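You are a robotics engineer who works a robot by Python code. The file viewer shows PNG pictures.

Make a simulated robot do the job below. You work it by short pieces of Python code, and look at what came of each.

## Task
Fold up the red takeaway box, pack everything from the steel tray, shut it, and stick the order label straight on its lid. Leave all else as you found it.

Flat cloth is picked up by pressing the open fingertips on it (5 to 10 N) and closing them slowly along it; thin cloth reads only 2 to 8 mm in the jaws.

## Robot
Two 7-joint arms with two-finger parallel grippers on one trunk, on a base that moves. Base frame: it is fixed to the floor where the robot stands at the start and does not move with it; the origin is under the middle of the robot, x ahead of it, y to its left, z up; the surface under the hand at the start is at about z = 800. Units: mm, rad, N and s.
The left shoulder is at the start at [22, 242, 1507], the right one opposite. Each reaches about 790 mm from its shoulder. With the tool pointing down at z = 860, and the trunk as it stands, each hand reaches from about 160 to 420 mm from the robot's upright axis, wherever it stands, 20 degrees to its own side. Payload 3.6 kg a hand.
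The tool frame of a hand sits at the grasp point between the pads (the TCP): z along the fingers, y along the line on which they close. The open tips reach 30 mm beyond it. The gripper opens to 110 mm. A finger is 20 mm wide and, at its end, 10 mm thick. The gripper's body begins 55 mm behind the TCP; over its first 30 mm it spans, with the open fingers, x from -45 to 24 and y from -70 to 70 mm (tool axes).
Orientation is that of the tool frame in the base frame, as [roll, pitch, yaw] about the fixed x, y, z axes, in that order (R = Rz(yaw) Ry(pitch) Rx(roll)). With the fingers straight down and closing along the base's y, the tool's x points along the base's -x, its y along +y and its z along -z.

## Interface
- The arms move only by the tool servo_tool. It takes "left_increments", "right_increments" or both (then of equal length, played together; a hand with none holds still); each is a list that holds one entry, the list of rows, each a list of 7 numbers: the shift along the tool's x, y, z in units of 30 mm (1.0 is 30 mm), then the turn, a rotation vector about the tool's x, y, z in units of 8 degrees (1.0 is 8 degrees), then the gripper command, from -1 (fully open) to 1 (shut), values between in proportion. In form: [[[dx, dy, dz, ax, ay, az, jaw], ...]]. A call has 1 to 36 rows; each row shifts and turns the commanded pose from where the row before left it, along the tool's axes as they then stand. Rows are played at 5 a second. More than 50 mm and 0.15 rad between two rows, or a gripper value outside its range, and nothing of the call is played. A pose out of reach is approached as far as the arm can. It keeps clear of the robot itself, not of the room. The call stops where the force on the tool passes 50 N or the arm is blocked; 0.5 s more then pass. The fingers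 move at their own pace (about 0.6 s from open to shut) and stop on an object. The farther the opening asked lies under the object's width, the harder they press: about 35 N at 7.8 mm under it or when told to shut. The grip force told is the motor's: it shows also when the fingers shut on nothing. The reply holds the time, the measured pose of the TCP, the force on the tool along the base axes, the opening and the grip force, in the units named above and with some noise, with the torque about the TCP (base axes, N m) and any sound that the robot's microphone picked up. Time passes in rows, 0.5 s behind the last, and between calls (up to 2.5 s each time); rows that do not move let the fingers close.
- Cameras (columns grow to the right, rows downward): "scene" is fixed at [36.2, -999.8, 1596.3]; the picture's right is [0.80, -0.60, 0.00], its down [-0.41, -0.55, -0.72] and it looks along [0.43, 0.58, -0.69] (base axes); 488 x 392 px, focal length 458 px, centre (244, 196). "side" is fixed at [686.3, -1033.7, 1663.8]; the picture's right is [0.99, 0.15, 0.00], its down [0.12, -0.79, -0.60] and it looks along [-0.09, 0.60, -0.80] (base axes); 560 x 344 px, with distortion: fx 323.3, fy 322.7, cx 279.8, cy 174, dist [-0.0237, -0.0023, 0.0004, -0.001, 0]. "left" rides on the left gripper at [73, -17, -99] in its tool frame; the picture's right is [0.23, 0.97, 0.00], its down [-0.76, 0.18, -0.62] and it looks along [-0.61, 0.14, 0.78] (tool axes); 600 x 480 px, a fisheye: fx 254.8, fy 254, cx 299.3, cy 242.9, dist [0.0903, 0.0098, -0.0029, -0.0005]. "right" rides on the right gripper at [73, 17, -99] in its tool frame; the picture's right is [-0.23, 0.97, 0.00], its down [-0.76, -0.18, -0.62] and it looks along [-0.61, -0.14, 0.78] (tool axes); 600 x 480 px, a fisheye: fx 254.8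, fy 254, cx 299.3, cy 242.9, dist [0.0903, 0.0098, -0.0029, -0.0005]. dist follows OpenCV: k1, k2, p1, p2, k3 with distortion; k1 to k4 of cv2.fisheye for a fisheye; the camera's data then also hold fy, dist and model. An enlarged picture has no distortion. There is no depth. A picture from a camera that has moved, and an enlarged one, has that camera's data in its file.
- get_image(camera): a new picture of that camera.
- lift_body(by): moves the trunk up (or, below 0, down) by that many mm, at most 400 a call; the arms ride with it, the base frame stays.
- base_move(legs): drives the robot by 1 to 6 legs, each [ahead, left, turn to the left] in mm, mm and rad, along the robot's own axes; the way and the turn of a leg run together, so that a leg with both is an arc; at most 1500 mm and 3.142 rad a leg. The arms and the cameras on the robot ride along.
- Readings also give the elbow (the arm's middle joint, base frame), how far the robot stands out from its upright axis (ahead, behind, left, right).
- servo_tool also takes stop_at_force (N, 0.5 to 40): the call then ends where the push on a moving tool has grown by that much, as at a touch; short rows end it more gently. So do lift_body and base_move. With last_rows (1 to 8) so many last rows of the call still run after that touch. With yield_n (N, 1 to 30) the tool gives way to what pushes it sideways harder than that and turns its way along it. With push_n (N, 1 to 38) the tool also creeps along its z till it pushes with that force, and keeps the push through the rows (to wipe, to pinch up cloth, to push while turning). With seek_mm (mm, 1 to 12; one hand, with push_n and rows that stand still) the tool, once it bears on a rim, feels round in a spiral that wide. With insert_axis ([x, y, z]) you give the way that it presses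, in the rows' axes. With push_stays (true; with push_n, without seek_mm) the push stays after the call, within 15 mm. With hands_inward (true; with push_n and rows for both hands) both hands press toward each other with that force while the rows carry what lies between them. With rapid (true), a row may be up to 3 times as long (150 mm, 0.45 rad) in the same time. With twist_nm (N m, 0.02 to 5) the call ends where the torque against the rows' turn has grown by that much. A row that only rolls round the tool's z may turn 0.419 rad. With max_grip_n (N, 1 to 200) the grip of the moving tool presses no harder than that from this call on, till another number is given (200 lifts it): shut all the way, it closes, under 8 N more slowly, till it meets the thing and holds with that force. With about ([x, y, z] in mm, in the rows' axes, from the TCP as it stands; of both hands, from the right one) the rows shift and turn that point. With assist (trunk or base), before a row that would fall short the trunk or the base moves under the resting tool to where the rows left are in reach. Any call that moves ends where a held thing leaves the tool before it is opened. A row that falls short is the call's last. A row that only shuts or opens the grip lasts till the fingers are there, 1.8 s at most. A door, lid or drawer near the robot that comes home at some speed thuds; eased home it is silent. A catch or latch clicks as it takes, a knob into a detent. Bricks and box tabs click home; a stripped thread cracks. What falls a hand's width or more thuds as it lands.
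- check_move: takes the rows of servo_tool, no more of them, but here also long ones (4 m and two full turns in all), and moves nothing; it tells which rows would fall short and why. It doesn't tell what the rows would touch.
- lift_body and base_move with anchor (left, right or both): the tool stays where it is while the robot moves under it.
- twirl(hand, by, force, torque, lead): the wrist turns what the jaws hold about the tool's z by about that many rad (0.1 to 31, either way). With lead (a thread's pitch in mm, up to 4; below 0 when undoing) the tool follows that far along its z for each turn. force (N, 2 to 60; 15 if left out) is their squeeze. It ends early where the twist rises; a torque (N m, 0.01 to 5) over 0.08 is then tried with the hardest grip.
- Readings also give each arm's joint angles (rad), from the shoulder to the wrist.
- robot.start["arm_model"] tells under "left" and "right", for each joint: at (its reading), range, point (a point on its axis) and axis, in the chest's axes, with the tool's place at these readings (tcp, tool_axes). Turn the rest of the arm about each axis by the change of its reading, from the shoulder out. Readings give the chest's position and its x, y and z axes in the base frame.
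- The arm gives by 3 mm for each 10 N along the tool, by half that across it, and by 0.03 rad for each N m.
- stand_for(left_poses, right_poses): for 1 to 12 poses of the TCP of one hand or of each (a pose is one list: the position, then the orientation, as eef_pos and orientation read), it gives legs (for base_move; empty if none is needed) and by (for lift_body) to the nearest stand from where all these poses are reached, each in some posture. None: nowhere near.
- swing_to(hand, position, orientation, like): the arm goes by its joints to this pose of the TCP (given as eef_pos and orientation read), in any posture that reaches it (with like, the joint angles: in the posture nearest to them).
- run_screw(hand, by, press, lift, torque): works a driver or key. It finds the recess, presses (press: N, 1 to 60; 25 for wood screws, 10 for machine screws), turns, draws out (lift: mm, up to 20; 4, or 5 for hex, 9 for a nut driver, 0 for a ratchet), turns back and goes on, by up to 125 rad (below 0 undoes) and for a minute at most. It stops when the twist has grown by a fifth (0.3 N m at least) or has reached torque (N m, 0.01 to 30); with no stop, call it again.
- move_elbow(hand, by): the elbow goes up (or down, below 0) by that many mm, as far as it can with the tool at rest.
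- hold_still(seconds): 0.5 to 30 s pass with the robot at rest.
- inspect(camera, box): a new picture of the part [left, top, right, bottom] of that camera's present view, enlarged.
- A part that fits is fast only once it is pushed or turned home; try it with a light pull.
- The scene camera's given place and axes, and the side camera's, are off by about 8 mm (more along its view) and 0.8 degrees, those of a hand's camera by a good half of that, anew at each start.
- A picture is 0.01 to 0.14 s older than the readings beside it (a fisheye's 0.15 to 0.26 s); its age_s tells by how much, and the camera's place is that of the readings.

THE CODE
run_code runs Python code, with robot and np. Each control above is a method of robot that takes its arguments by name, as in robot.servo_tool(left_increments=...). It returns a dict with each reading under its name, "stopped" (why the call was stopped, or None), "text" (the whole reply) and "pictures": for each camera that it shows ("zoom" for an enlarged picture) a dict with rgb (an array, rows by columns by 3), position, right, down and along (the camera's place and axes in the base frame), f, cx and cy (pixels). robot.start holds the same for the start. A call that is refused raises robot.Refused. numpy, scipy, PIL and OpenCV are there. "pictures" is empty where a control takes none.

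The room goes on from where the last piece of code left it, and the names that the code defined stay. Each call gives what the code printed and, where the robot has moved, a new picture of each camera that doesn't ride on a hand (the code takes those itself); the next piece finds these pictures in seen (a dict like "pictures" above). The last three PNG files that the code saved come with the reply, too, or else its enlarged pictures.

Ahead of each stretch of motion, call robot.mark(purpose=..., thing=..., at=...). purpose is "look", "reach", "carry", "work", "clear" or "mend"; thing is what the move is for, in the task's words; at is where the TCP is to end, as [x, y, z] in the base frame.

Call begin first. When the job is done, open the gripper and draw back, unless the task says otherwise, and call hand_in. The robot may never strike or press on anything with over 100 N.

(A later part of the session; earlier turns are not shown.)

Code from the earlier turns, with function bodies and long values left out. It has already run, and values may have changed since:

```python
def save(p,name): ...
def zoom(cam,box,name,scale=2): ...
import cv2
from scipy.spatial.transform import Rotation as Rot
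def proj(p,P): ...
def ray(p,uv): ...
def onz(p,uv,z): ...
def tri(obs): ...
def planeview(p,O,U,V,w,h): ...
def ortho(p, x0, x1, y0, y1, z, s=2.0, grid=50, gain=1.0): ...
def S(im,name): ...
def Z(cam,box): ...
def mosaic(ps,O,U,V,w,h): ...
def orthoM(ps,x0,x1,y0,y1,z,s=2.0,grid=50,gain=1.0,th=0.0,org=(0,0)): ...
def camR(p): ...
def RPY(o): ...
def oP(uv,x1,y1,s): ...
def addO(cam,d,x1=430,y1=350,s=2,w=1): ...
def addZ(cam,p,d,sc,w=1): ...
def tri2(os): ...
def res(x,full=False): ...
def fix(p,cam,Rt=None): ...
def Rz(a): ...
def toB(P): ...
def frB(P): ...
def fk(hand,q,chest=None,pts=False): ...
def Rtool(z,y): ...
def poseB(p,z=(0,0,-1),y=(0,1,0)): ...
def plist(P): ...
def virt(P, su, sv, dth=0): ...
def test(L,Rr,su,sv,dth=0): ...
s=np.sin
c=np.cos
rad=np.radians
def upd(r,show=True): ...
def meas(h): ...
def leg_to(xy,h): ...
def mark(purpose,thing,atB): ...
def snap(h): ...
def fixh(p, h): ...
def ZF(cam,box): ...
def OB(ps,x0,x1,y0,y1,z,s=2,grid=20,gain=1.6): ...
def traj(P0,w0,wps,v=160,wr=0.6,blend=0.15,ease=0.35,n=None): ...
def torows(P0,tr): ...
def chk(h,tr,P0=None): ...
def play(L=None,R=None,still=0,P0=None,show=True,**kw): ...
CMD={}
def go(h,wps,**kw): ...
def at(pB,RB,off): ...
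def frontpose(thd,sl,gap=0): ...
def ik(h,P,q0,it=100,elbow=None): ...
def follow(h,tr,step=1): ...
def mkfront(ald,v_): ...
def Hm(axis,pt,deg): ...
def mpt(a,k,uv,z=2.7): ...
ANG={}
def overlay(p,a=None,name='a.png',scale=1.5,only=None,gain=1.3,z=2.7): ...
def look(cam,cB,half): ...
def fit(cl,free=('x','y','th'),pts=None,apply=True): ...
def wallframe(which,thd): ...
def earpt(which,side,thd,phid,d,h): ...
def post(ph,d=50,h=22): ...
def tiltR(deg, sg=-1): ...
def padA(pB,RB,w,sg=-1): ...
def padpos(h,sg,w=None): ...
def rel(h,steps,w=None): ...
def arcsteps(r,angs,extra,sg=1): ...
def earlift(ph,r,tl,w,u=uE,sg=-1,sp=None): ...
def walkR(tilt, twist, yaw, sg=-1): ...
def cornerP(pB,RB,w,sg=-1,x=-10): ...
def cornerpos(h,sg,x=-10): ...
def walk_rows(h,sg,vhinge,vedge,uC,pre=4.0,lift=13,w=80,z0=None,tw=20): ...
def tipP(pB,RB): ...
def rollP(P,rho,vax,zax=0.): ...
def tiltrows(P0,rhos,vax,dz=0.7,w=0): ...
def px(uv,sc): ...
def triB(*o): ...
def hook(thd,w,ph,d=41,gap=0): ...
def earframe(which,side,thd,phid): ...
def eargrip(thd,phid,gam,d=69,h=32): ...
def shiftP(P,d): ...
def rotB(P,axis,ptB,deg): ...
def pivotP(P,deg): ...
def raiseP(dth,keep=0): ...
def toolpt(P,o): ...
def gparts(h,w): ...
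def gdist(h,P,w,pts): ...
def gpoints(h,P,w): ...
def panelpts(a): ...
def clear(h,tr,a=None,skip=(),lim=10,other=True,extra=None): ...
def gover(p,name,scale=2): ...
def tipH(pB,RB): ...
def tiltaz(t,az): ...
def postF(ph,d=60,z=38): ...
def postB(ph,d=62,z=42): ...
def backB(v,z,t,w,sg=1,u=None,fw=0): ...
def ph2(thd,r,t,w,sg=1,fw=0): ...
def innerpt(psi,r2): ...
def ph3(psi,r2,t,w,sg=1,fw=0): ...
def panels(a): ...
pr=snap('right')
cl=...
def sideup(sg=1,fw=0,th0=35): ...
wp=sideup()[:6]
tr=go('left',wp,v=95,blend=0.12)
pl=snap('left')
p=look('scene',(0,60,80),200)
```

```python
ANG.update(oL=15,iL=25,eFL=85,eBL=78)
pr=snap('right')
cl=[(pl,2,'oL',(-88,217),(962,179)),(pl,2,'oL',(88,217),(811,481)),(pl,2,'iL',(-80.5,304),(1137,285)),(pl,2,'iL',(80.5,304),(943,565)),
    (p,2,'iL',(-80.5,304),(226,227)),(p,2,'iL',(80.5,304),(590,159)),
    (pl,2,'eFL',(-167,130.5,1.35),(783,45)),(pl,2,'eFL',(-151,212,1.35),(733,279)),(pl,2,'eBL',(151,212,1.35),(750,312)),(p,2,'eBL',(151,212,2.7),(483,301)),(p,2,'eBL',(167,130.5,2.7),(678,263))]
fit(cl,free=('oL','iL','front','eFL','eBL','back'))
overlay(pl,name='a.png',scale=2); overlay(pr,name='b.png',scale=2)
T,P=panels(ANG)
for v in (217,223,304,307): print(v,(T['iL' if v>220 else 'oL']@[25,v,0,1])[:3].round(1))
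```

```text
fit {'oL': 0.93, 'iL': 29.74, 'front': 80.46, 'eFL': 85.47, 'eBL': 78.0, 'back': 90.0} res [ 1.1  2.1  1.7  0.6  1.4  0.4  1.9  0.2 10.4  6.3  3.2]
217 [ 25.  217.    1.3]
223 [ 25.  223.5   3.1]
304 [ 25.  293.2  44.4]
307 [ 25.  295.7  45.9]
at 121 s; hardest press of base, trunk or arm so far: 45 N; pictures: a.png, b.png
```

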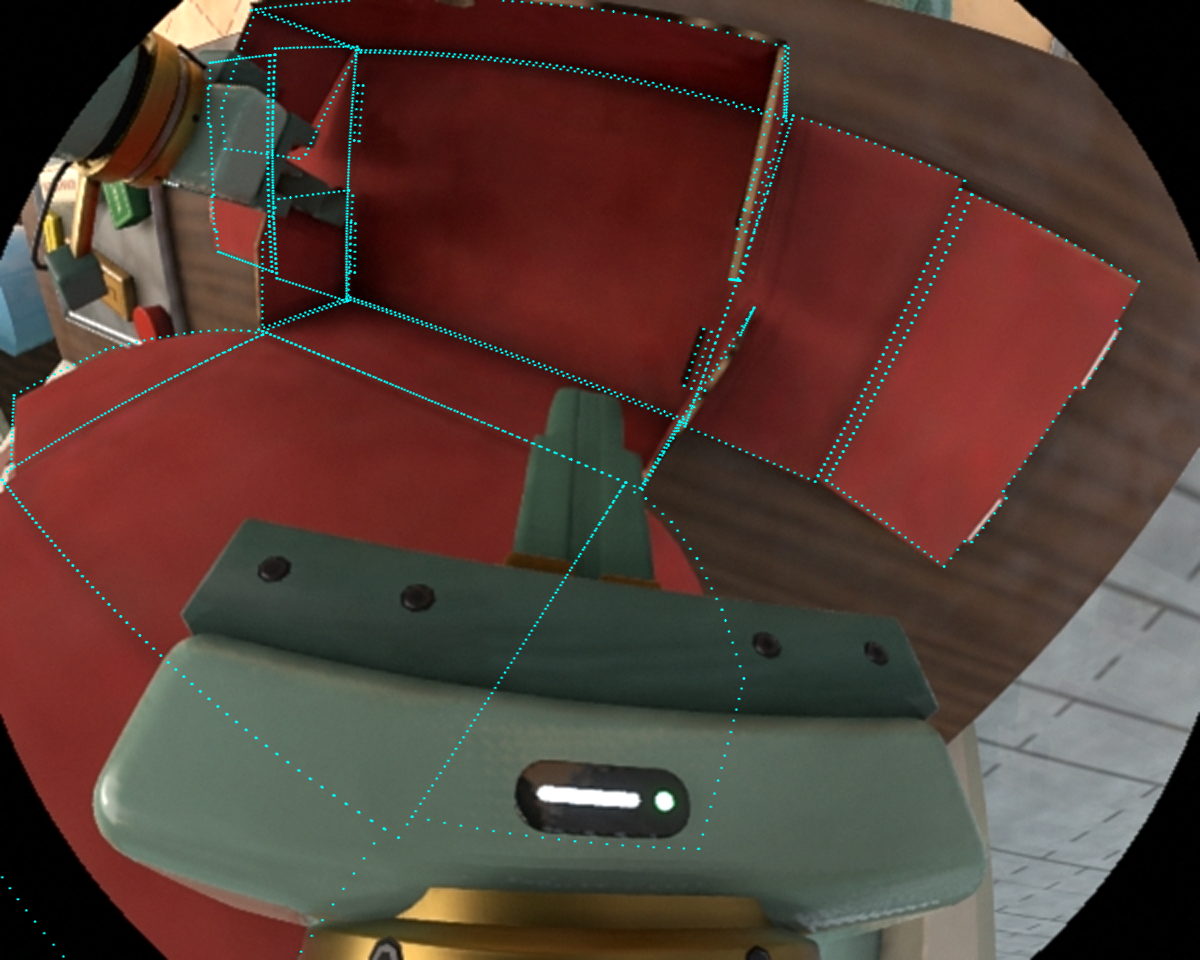

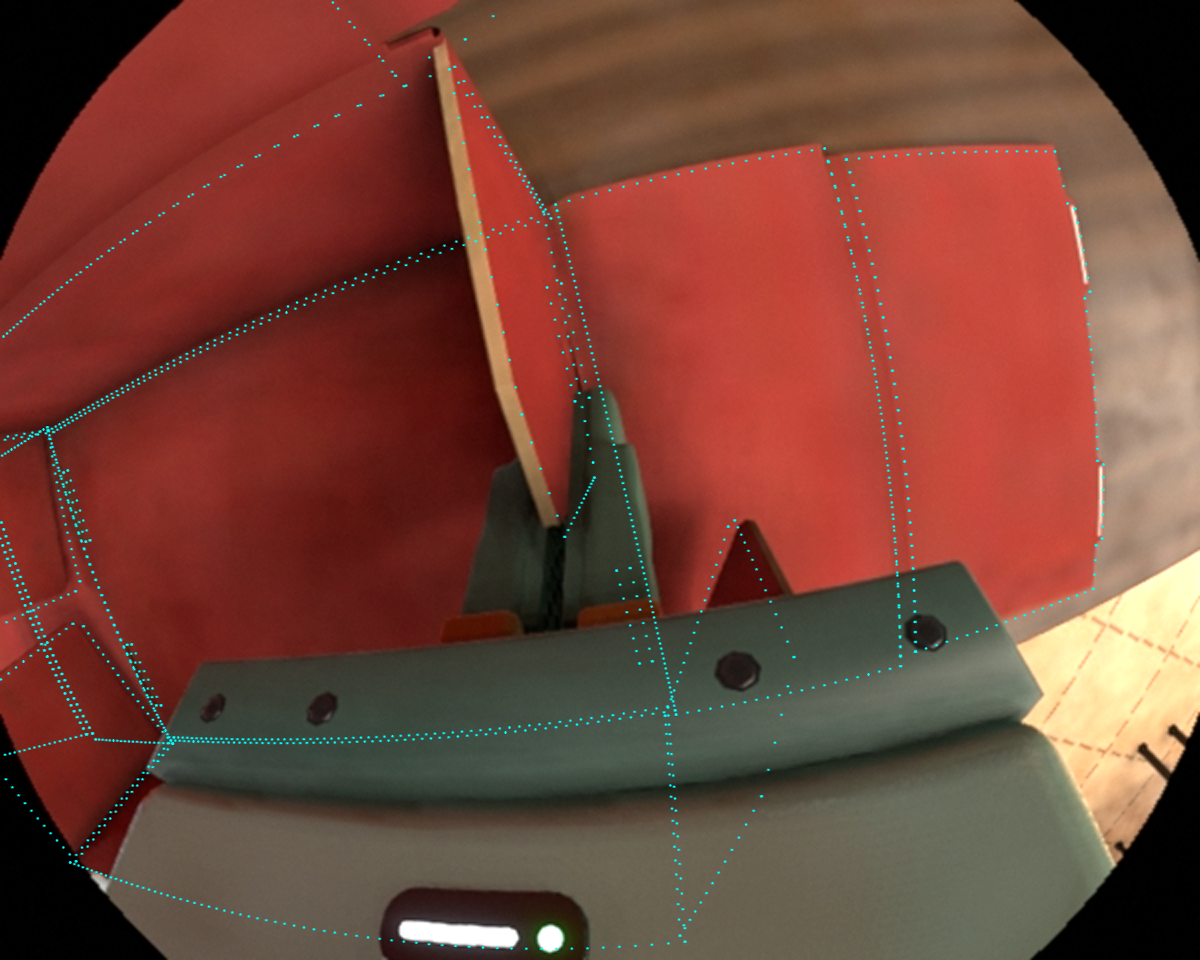

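```python
ANG['back']=86.7
def fwR(fw,t=0,sg=1): return Rot.from_euler('y',-rad(fw)).as_matrix()@tiltR(t,sg)
def earB(phi,d,z,sg=1,fw=27,t=0):
    p=rad(phi); h=1.35+9*abs(c(p))+10*abs(s(p)); u0=86+(z-1.35)/np.tan(rad(ANG['back']))
    return (tipP((u0-d*s(p)+h*c(p),sg*(130.5+d*c(p)+h*s(p)),z),fwR(fw,t,sg)),0)
print(fwR(27)[:,2])
wp=[(tipP((33,150,116),fwR(10,12)),0),(tipP((42,170,80),fwR(18,4)),0),earB(68,50,57,fw=22)]+[earB(a,50,55,fw=f) for a,f in((90,24),(115,26),(140,27),(160,27),(175,27))]
tr=go('left',wp,v=110,blend=0.1)
follow('left',tr,3); chk('left',tr); clear('left',tr,skip=('eBL',),lim=25); clear('left',tr[:6],lim=25)
```

```text
[ 0.454  0.    -0.891]
1 [ 0.43  0.2  -0.48  1.82  1.53 -2.3   1.48] 0.0 elb [-215.  323.  240.] wr [ 22. 197. 346.]
4 [ 0.3   0.23 -0.52  1.88  1.05 -2.07  1.26] 0.0 elb [-253.  332.  226.] wr [-14. 191. 311.]
7 [ 0.25  0.23 -0.69  1.8   0.61 -1.79  1.23] 0.0 elb [-271.  326.  220.] wr [-45. 149. 258.]
10 [ 0.3   0.11 -0.79  1.69  0.46 -1.73  1.29] 0.0 elb [-256.  288.  219.] wr [-44.  94. 251.]
12 [ 0.35  0.07 -0.79  1.61  0.46 -1.7   1.28] 0.0 elb [-239.  276.  224.] wr [-26.  82. 251.]
left 12 rows: every row is in reach
left clearances: {'back': (5.7, 'tip+', 12), 'lid': (17.2, 'tip+', 12)}
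left clearances: {'eBL': (8.0, 'fin-', 6)}
at 121 s; hardest press of base, trunk or arm so far: 45 N; pictures: scene, side
```

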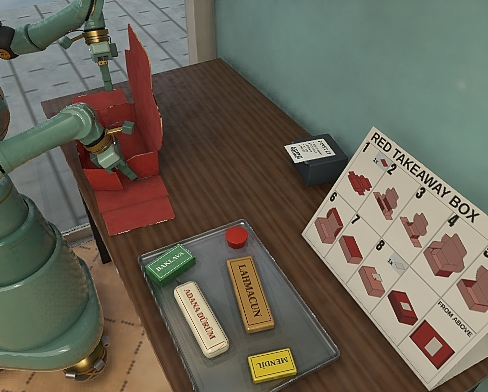

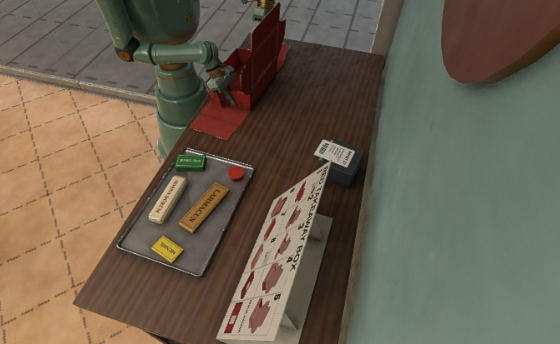

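```python
mark('mend','back left ear of the box',toB(wp[-1][0][0]))
tr=go('left',wp,v=110,blend=0.1)
wp2=[earB(150,50,56),earB(120,50,58,fw=24),earB(88,50,62,fw=18,t=4),(tipP((30,230,68),fwR(6,20)),0,150),backB(300,68,33,0)+(150,),backB(315,48,35,0),backB(300,18,35,0)]
tr2=traj(wp[-1][0],0,wp2,v=110,blend=0.1)
clear('left',tr2,skip=('eBL',),lim=20); follow('left',tr+tr2,5)
r=play(L=tr,still=1)
pl0=snap('left')
if not r['stopped']:
    mark('reach','left side wall of the box',toB(wp2[-1][0][0]))
    r=play(L=tr2,P0={'left':CMD['left']})
pl=snap('left'); overlay(pl0,dict(ANG,eBL=175),name='a.png',scale=2); overlay(pl,dict(ANG,eBL=88),name='b.png',scale=2)
print('elbow B',toB(np.array(r['left_elbow'])))
```

```text
left clearances: {'back': (10.4, 'tip-', 1), 'iL': (9.9, 'tip+', 10.5), 'table': (6.5, '', 15)}
1 [ 0.43  0.2  -0.48  1.82  1.53 -2.3   1.48] 0.0 elb [-215.  323.  240.] wr [ 22. 197. 346.]
6 [ 0.26  0.25 -0.64  1.82  0.72 -1.84  1.21] 0.0 elb [-266.  333.  222.] wr [-33. 167. 269.]
11 [ 0.34  0.08 -0.79  1.63  0.46 -1.71  1.28] 0.0 elb [-244.  279.  223.] wr [-31.  84. 251.]
16 [ 0.26  0.18 -0.68  1.79  0.64 -1.83  1.24] 0.0 elb [-267.  310.  218.] wr [-41. 135. 264.]
21 [ 0.27  0.45 -0.29  1.67  1.47 -1.88  0.88] 0.0 elb [-269.  401.  245.] wr [ 13. 339. 267.]
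26 [ 0.31  0.46 -0.15  1.25  1.68 -1.84  0.48] 0.0 elb [-258.  408.  252.] wr [ 25. 437. 197.]
27 [ 0.31  0.45 -0.15  1.24  1.66 -1.83  0.46] 0.0 elb [-257.  405.  251.] wr [ 25. 434. 192.]
t 123.4 stopped: None
  > left joints allow a turn about the tool's z of: [5.411, -0.698]
  > hardest press of base, trunk or arm so far: 45 N
  > stops so far: 1
  left B [60.5 81.7 82.4] z [ 0.448  0.002 -0.894] y [-0.     1.     0.002] F [-1.1  0.4 -1.2] w 0.0 g 27.8
  right B [   6.8 -126.3   42.3] z [ 0.45  -0.021 -0.893] y [-0.042 -0.999  0.002] F [-0.2 -4.8 10.2] w 2.1 g 35.3
   left err [0.5 0.  0.7]
t 126.9 stopped: None
  > left joints allow a turn about the tool's z of: [3.491, -2.443]
  > hardest press of base, trunk or arm so far: 45 N
  > stops so far: 1
  left B [ 25.4 324.1  37.3] z [-0.002 -0.573 -0.82 ] y [-0.001  0.82  -0.573] F [0.9 0.1 0.8] w 0.0 g 27.1
  right B [   6.7 -126.2   42.2] z [ 0.45  -0.021 -0.893] y [-0.042 -0.999  0.002] F [-0.9 -3.  10.5] w 2.1 g 34.7
   left err [ 0.4 -1.3  0.5]
elbow B [-262.351  409.021  254.2  ]
at 127 s; hardest press of base, trunk or arm so far: 45 N; pictures: scene, side, a.png, b.png
```

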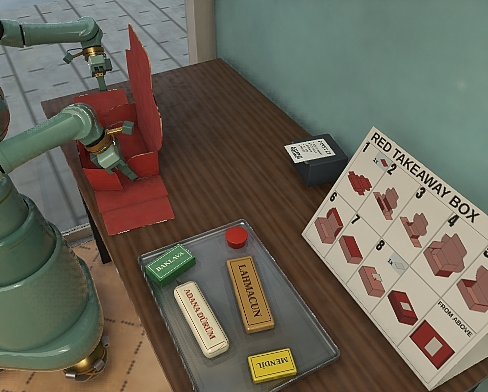

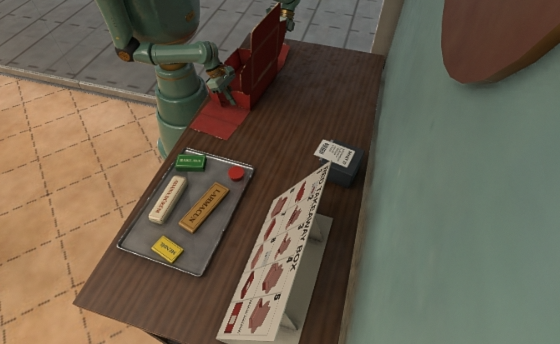

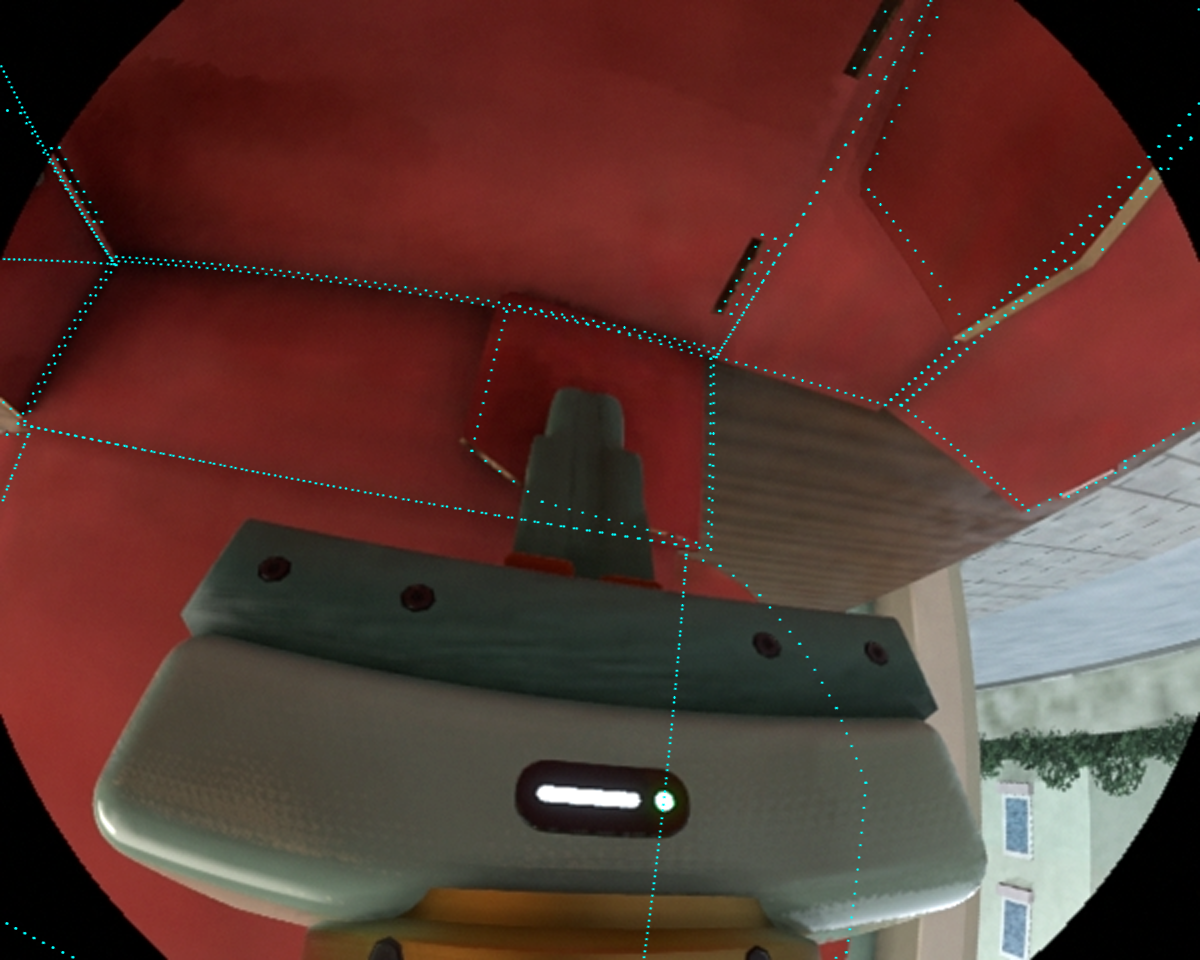

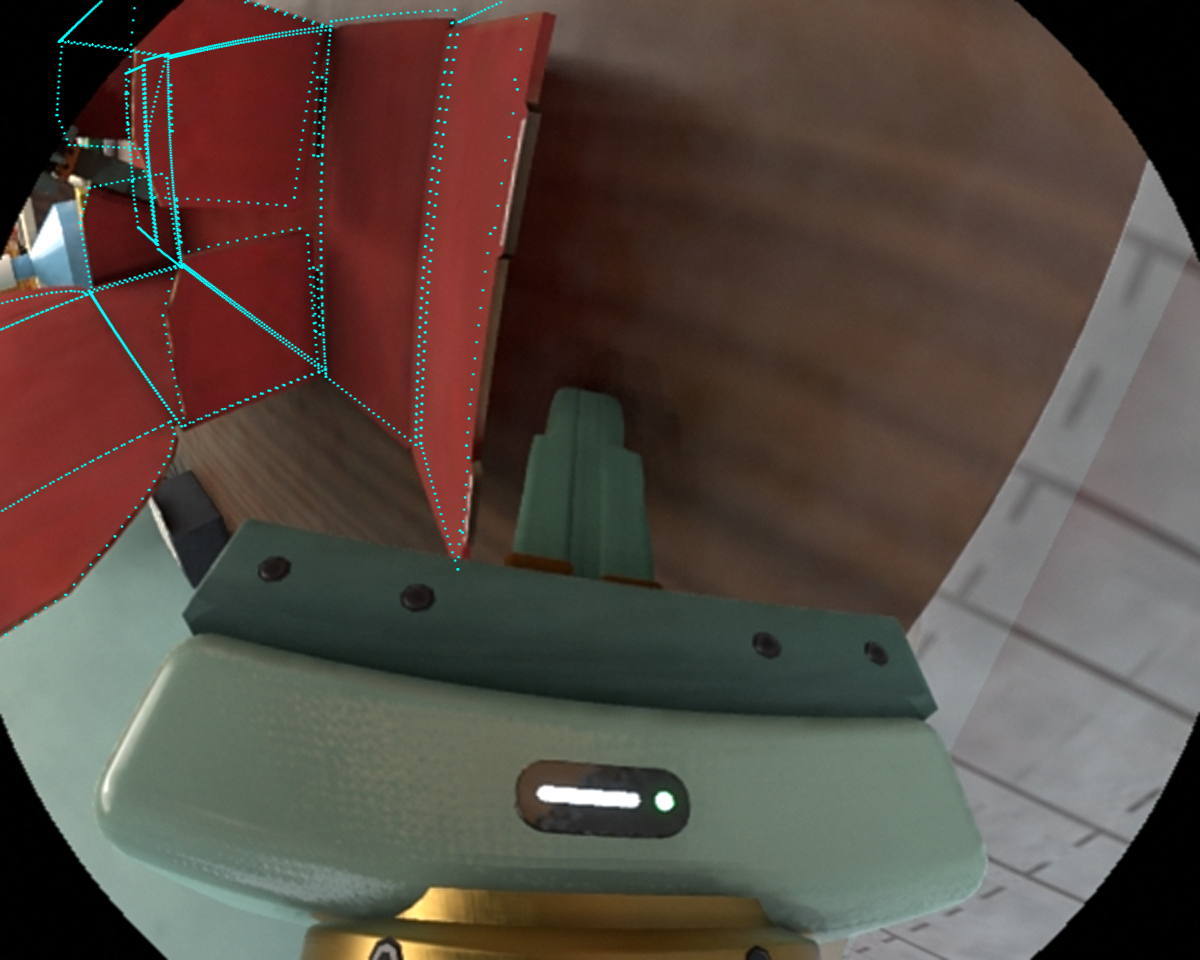

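```python
p=look('left',(20,140,40),110)
im=np.clip(np.asarray(p['rgb']).astype(float)*1.8,0,255).astype(np.uint8); S(cv2.resize(im,None,fx=2,fy=2,interpolation=cv2.INTER_CUBIC),'a.png')
ANG['eBL']=87
overlay(p,name='b.png',scale=2,gain=1.8,only=['eBL','eFL','oL','iL','bottom'])
p2=look('right',(0,130,40),120); overlay(p2,name='c.png',scale=2,gain=1.8,only=['eBL','eFL','bottom'])
```

```text
at 127 s; hardest press of base, trunk or arm so far: 45 N; pictures: a.png, b.png, c.png
```

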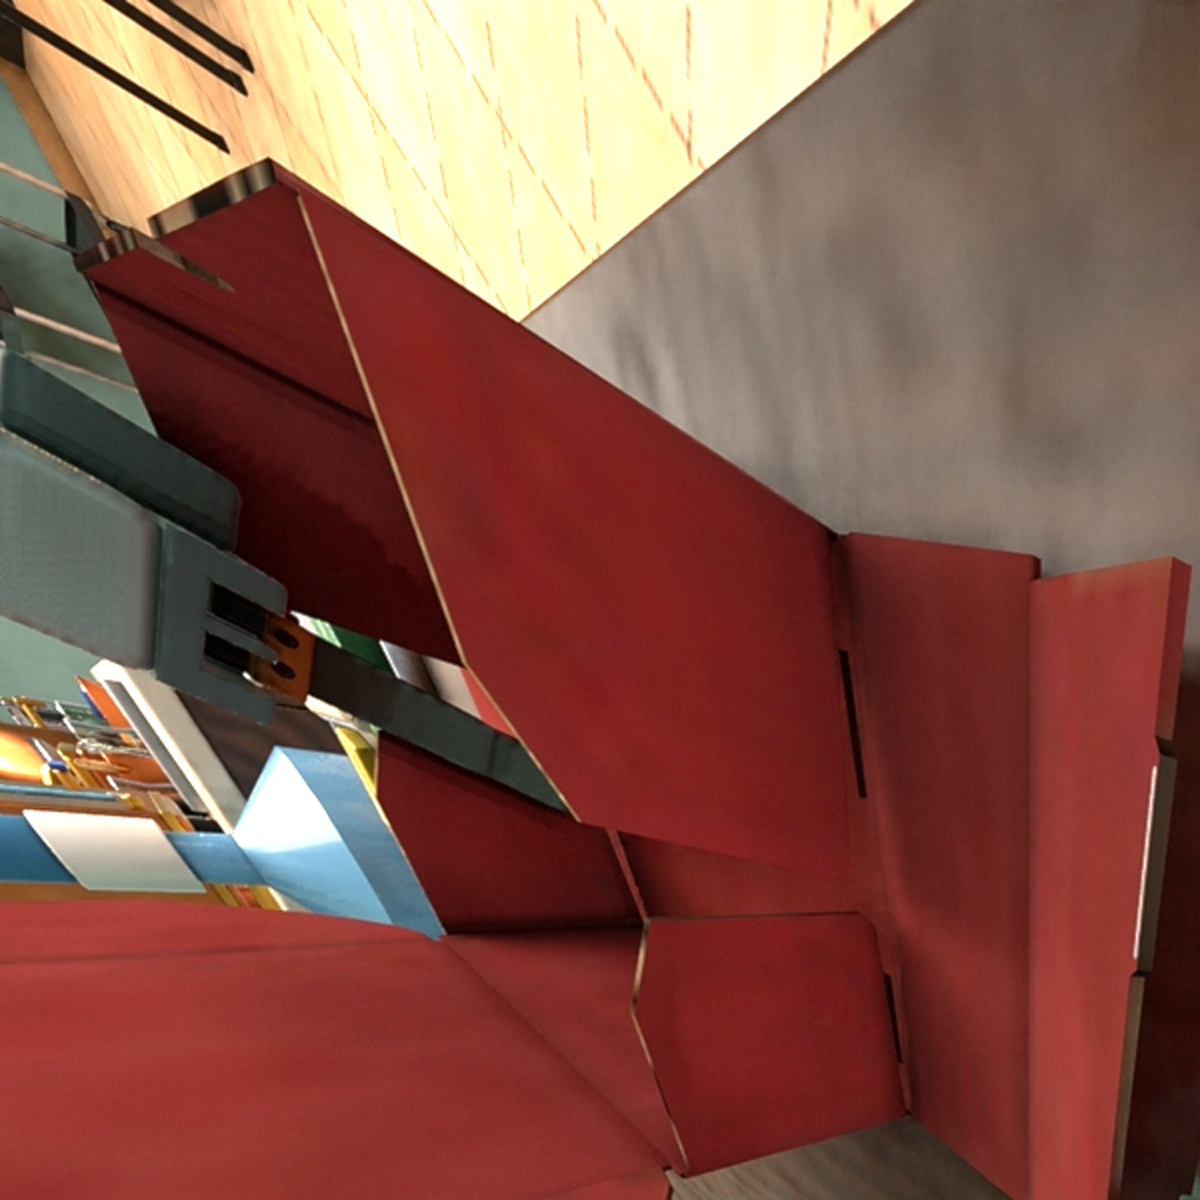

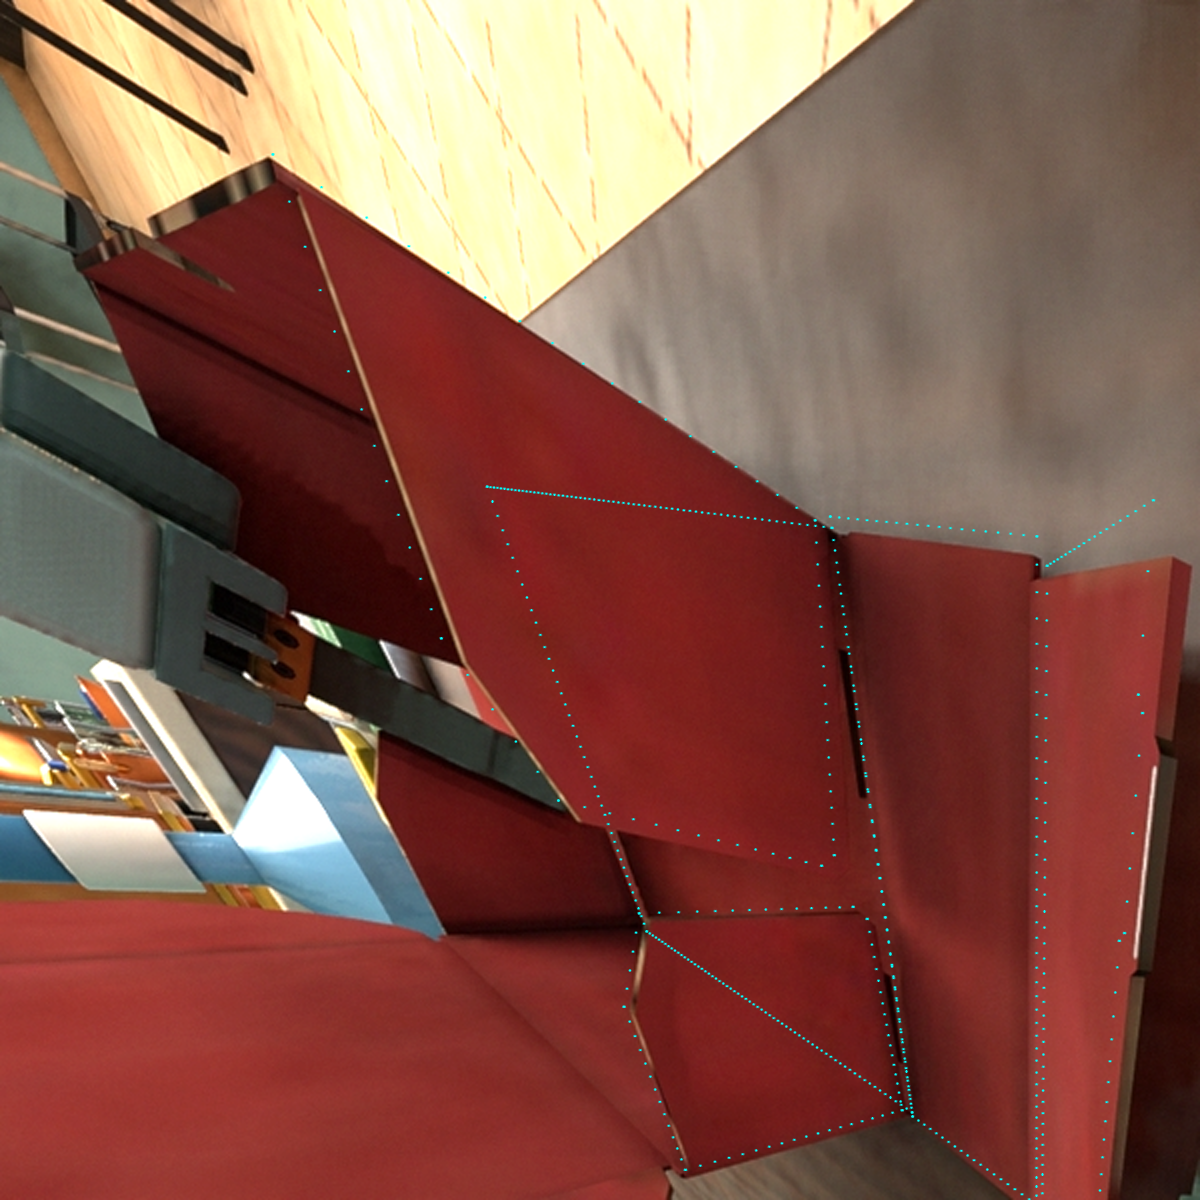

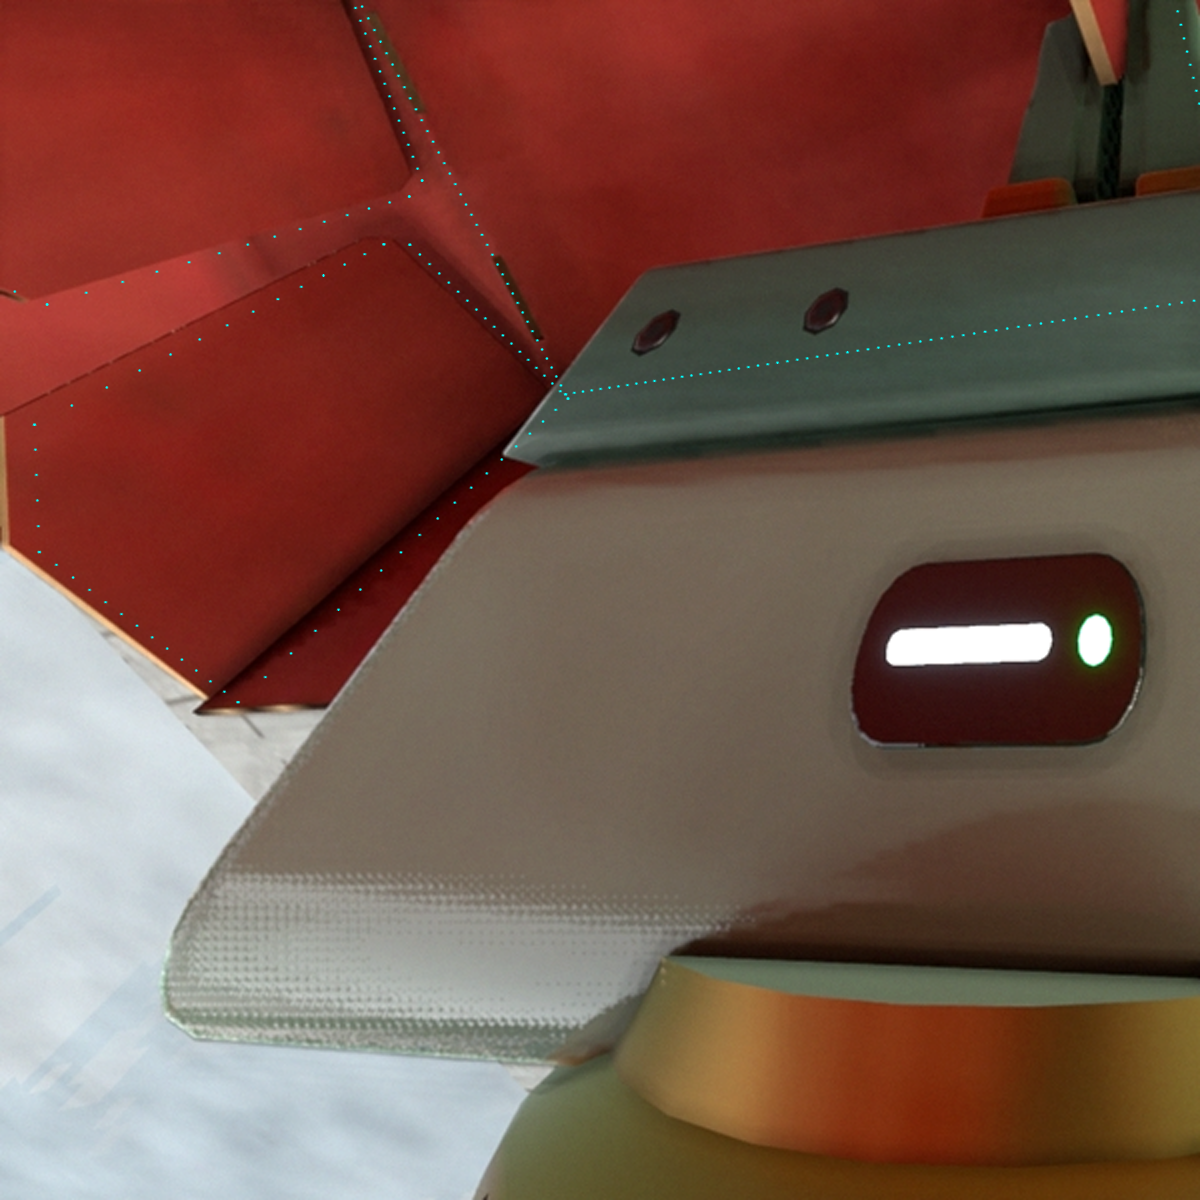

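```python
wp=[backB(279,15,35,0),backB(263,33,35,0),ph2(24,124,35,0),ph2(38,123,35,0),ph2(52,123,34,0),ph2(64,123,31,0)]
mark('work','left side wall of the box',toB(wp[-1][0][0]))
tr=go('left',wp,v=85,blend=0.1)
r=play(L=tr)
ANG.update(oL=48,iL=42)
pl=snap('left'); overlay(pl,name='a.png',scale=2)
p=look('scene',(0,120,80),200); overlay(p,name='b.png',scale=2,only=['oL','iL','front','back','eFL','eBL'])
```

```text
t 129.3 stopped: None
  > left joints allow a turn about the tool's z of: [4.014, -1.92]
  > hardest press of base, trunk or arm so far: 45 N
  > stops so far: 1
  left B [ 25.1 213.2 132.9] z [ 0.001 -0.514 -0.858] y [-0.004  0.858 -0.514] F [-0.3  1.5 -1.3] w 0.0 g 27.1
  right B [   6.8 -125.8   42.2] z [ 0.449 -0.017 -0.893] y [-0.04  -0.999 -0.001] F [-0.5 -2.7 11.2] w 2.1 g 34.9
   left err [0.1 1.1 1. ]
at 129 s; hardest press of base, trunk or arm so far: 45 N; pictures: scene, side, a.png, b.png
```

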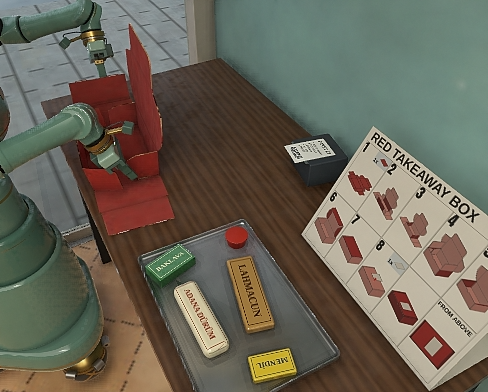

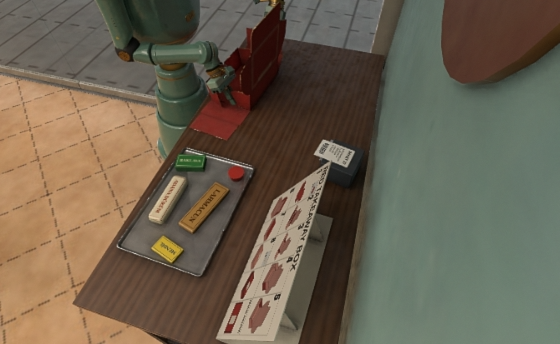

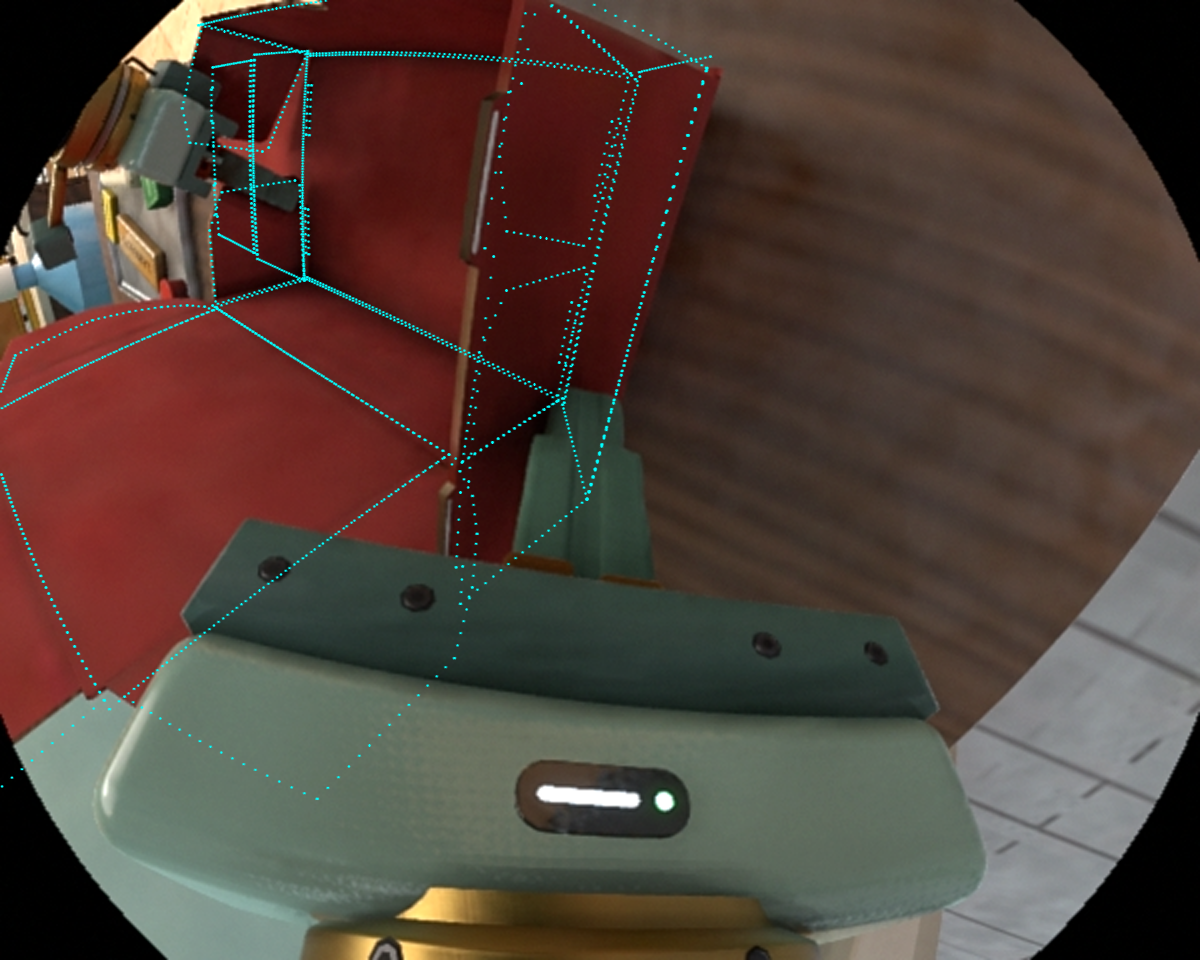

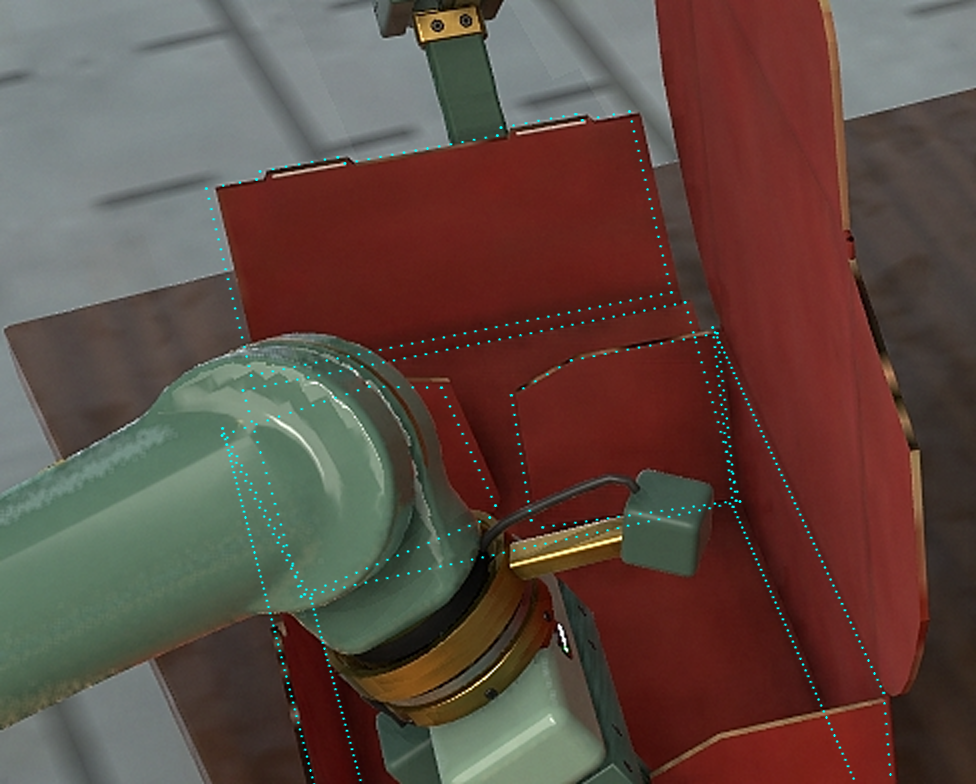

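```python
pr=snap('right')
cl=[(pl,2,'oL',(-88,217,0),(721,70)),(pl,2,'iL',(-29,304,0),(479,265)),(pl,2,'iL',(29,304,0),(459,482)),
    (p,2,'iL',(-80.5,304),(215,188)),(p,2,'iL',(80.5,304),(638,113)),(p,2,'oL',(88,217),(688,301)),
    (pr,2,'oR',(88,-217),(820,146)),(pr,2,'iR',(80.5,-304),(1055,150)),(pr,2,'iR',(-80.5,-304),(1094,589))]
overlay(pr,name='b.png',scale=2)
fit(cl[:6],free=('oL','iL','th','x'),apply=False)
```

```text
fit {'oL': 48.75, 'iL': 44.0, 'th': -1.18, 'x': -1.47} res [1.4 0.9 0.7 1.  1.2 1.5]
at 129 s; hardest press of base, trunk or arm so far: 45 N; pictures: b.png
```

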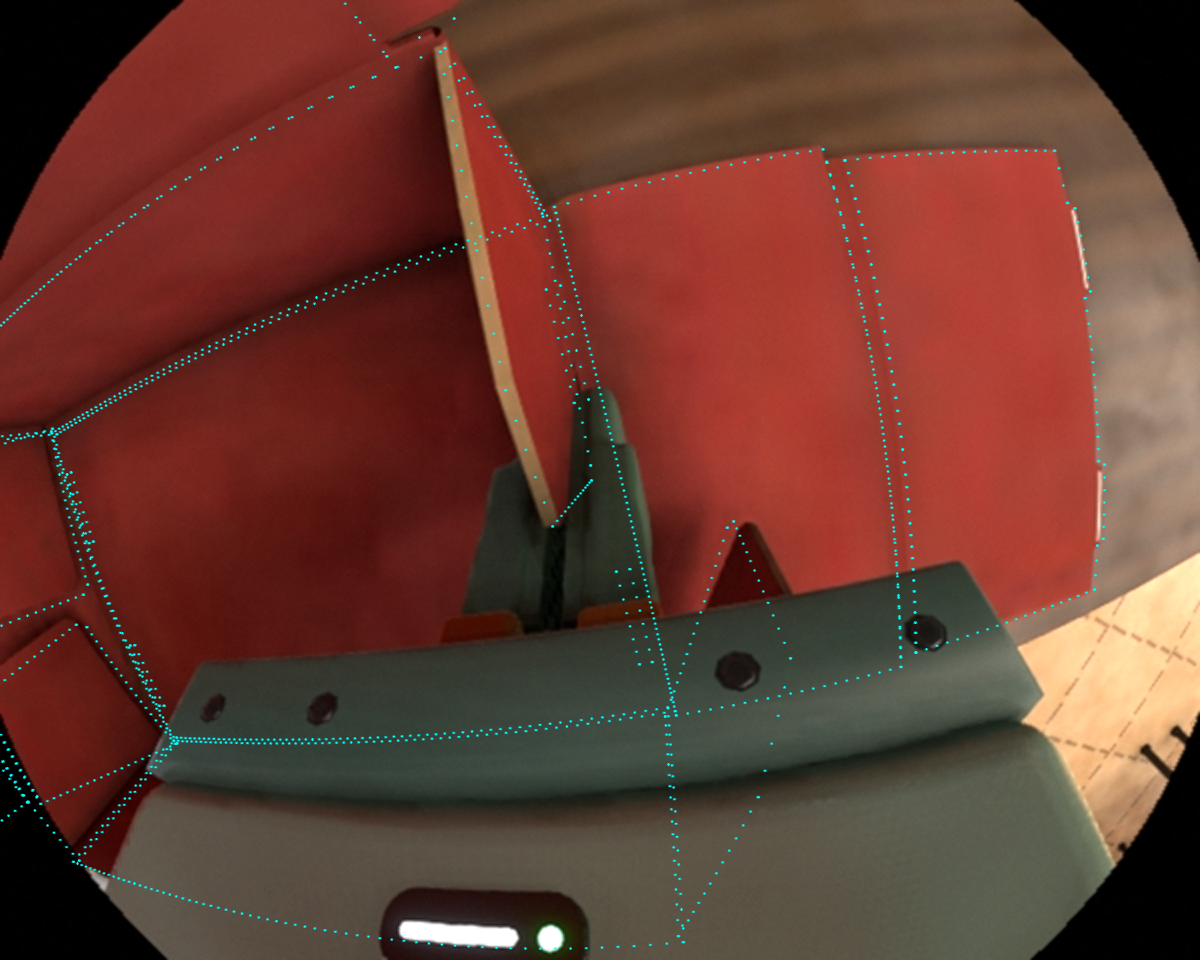

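```python
wp=[ph2(78,123,28,0),ph2(92,124,24,4),ph3(47,45,21,26),ph3(61,46,20,58),ph3(76,47,20,68)]
mark('work','left inner wall of the box',toB(wp[-1][0][0]))
tr=go('left',wp,v=70,blend=0.1)
for t_ in tr:
    print(toB(t_[0]+t_[1]@np.array([0,-t_[2]/2-10,30])).round(0), toB(t_[0]+t_[1]@np.array([0,t_[2]/2,30])).round(0), round(t_[2]))
r=play(L=tr)
ANG.update(oL=88,iL=78,eFL=89,eBL=89)
pl=snap('left'); overlay(pl,name='a.png',scale=2)
p=look('scene',(0,120,80),200); overlay(p,name='b.png',scale=2,only=['oL','iL','front','back','eFL','eBL'])
```

```text
[ 25. 186. 113.] [ 25. 194. 108.] 0
[ 25. 175. 117.] [ 25. 184. 112.] 0
[ 25. 163. 120.] [ 25. 172. 115.] 0
[ 25. 149. 123.] [ 25. 159. 118.] 1
[ 25. 135. 124.] [ 25. 148. 119.] 4
[ 25. 119. 124.] [ 25. 139. 116.] 12
[ 25. 102. 122.] [ 25. 137. 108.] 28
[ 25.  92. 115.] [ 25. 149.  94.] 51
[ 25.  86. 106.] [ 25. 156.  80.] 65
[ 25.  84. 103.] [ 25. 157.  76.] 68
t 131.6 stopped: None
  > left joints allow a turn about the tool's z of: [4.189, -1.745]
  > hardest press of base, trunk or arm so far: 45 N
  > stops so far: 1
  left B [ 23.9 135.6 117.3] z [ 0.003 -0.348 -0.937] y [ 0.003  0.937 -0.348] F [ 1.2 -0.3  2.2] w 68.7 g 0.7
  right B [   6.7 -126.    42.1] z [ 0.451 -0.019 -0.892] y [-0.04  -0.999  0.001] F [ 0.1 -3.1 10.6] w 2.1 g 35.5
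   left err [-1.1 -0.1  1.4]
at 132 s; hardest press of base, trunk or arm so far: 45 N; pictures: scene, side, a.png, b.png
```

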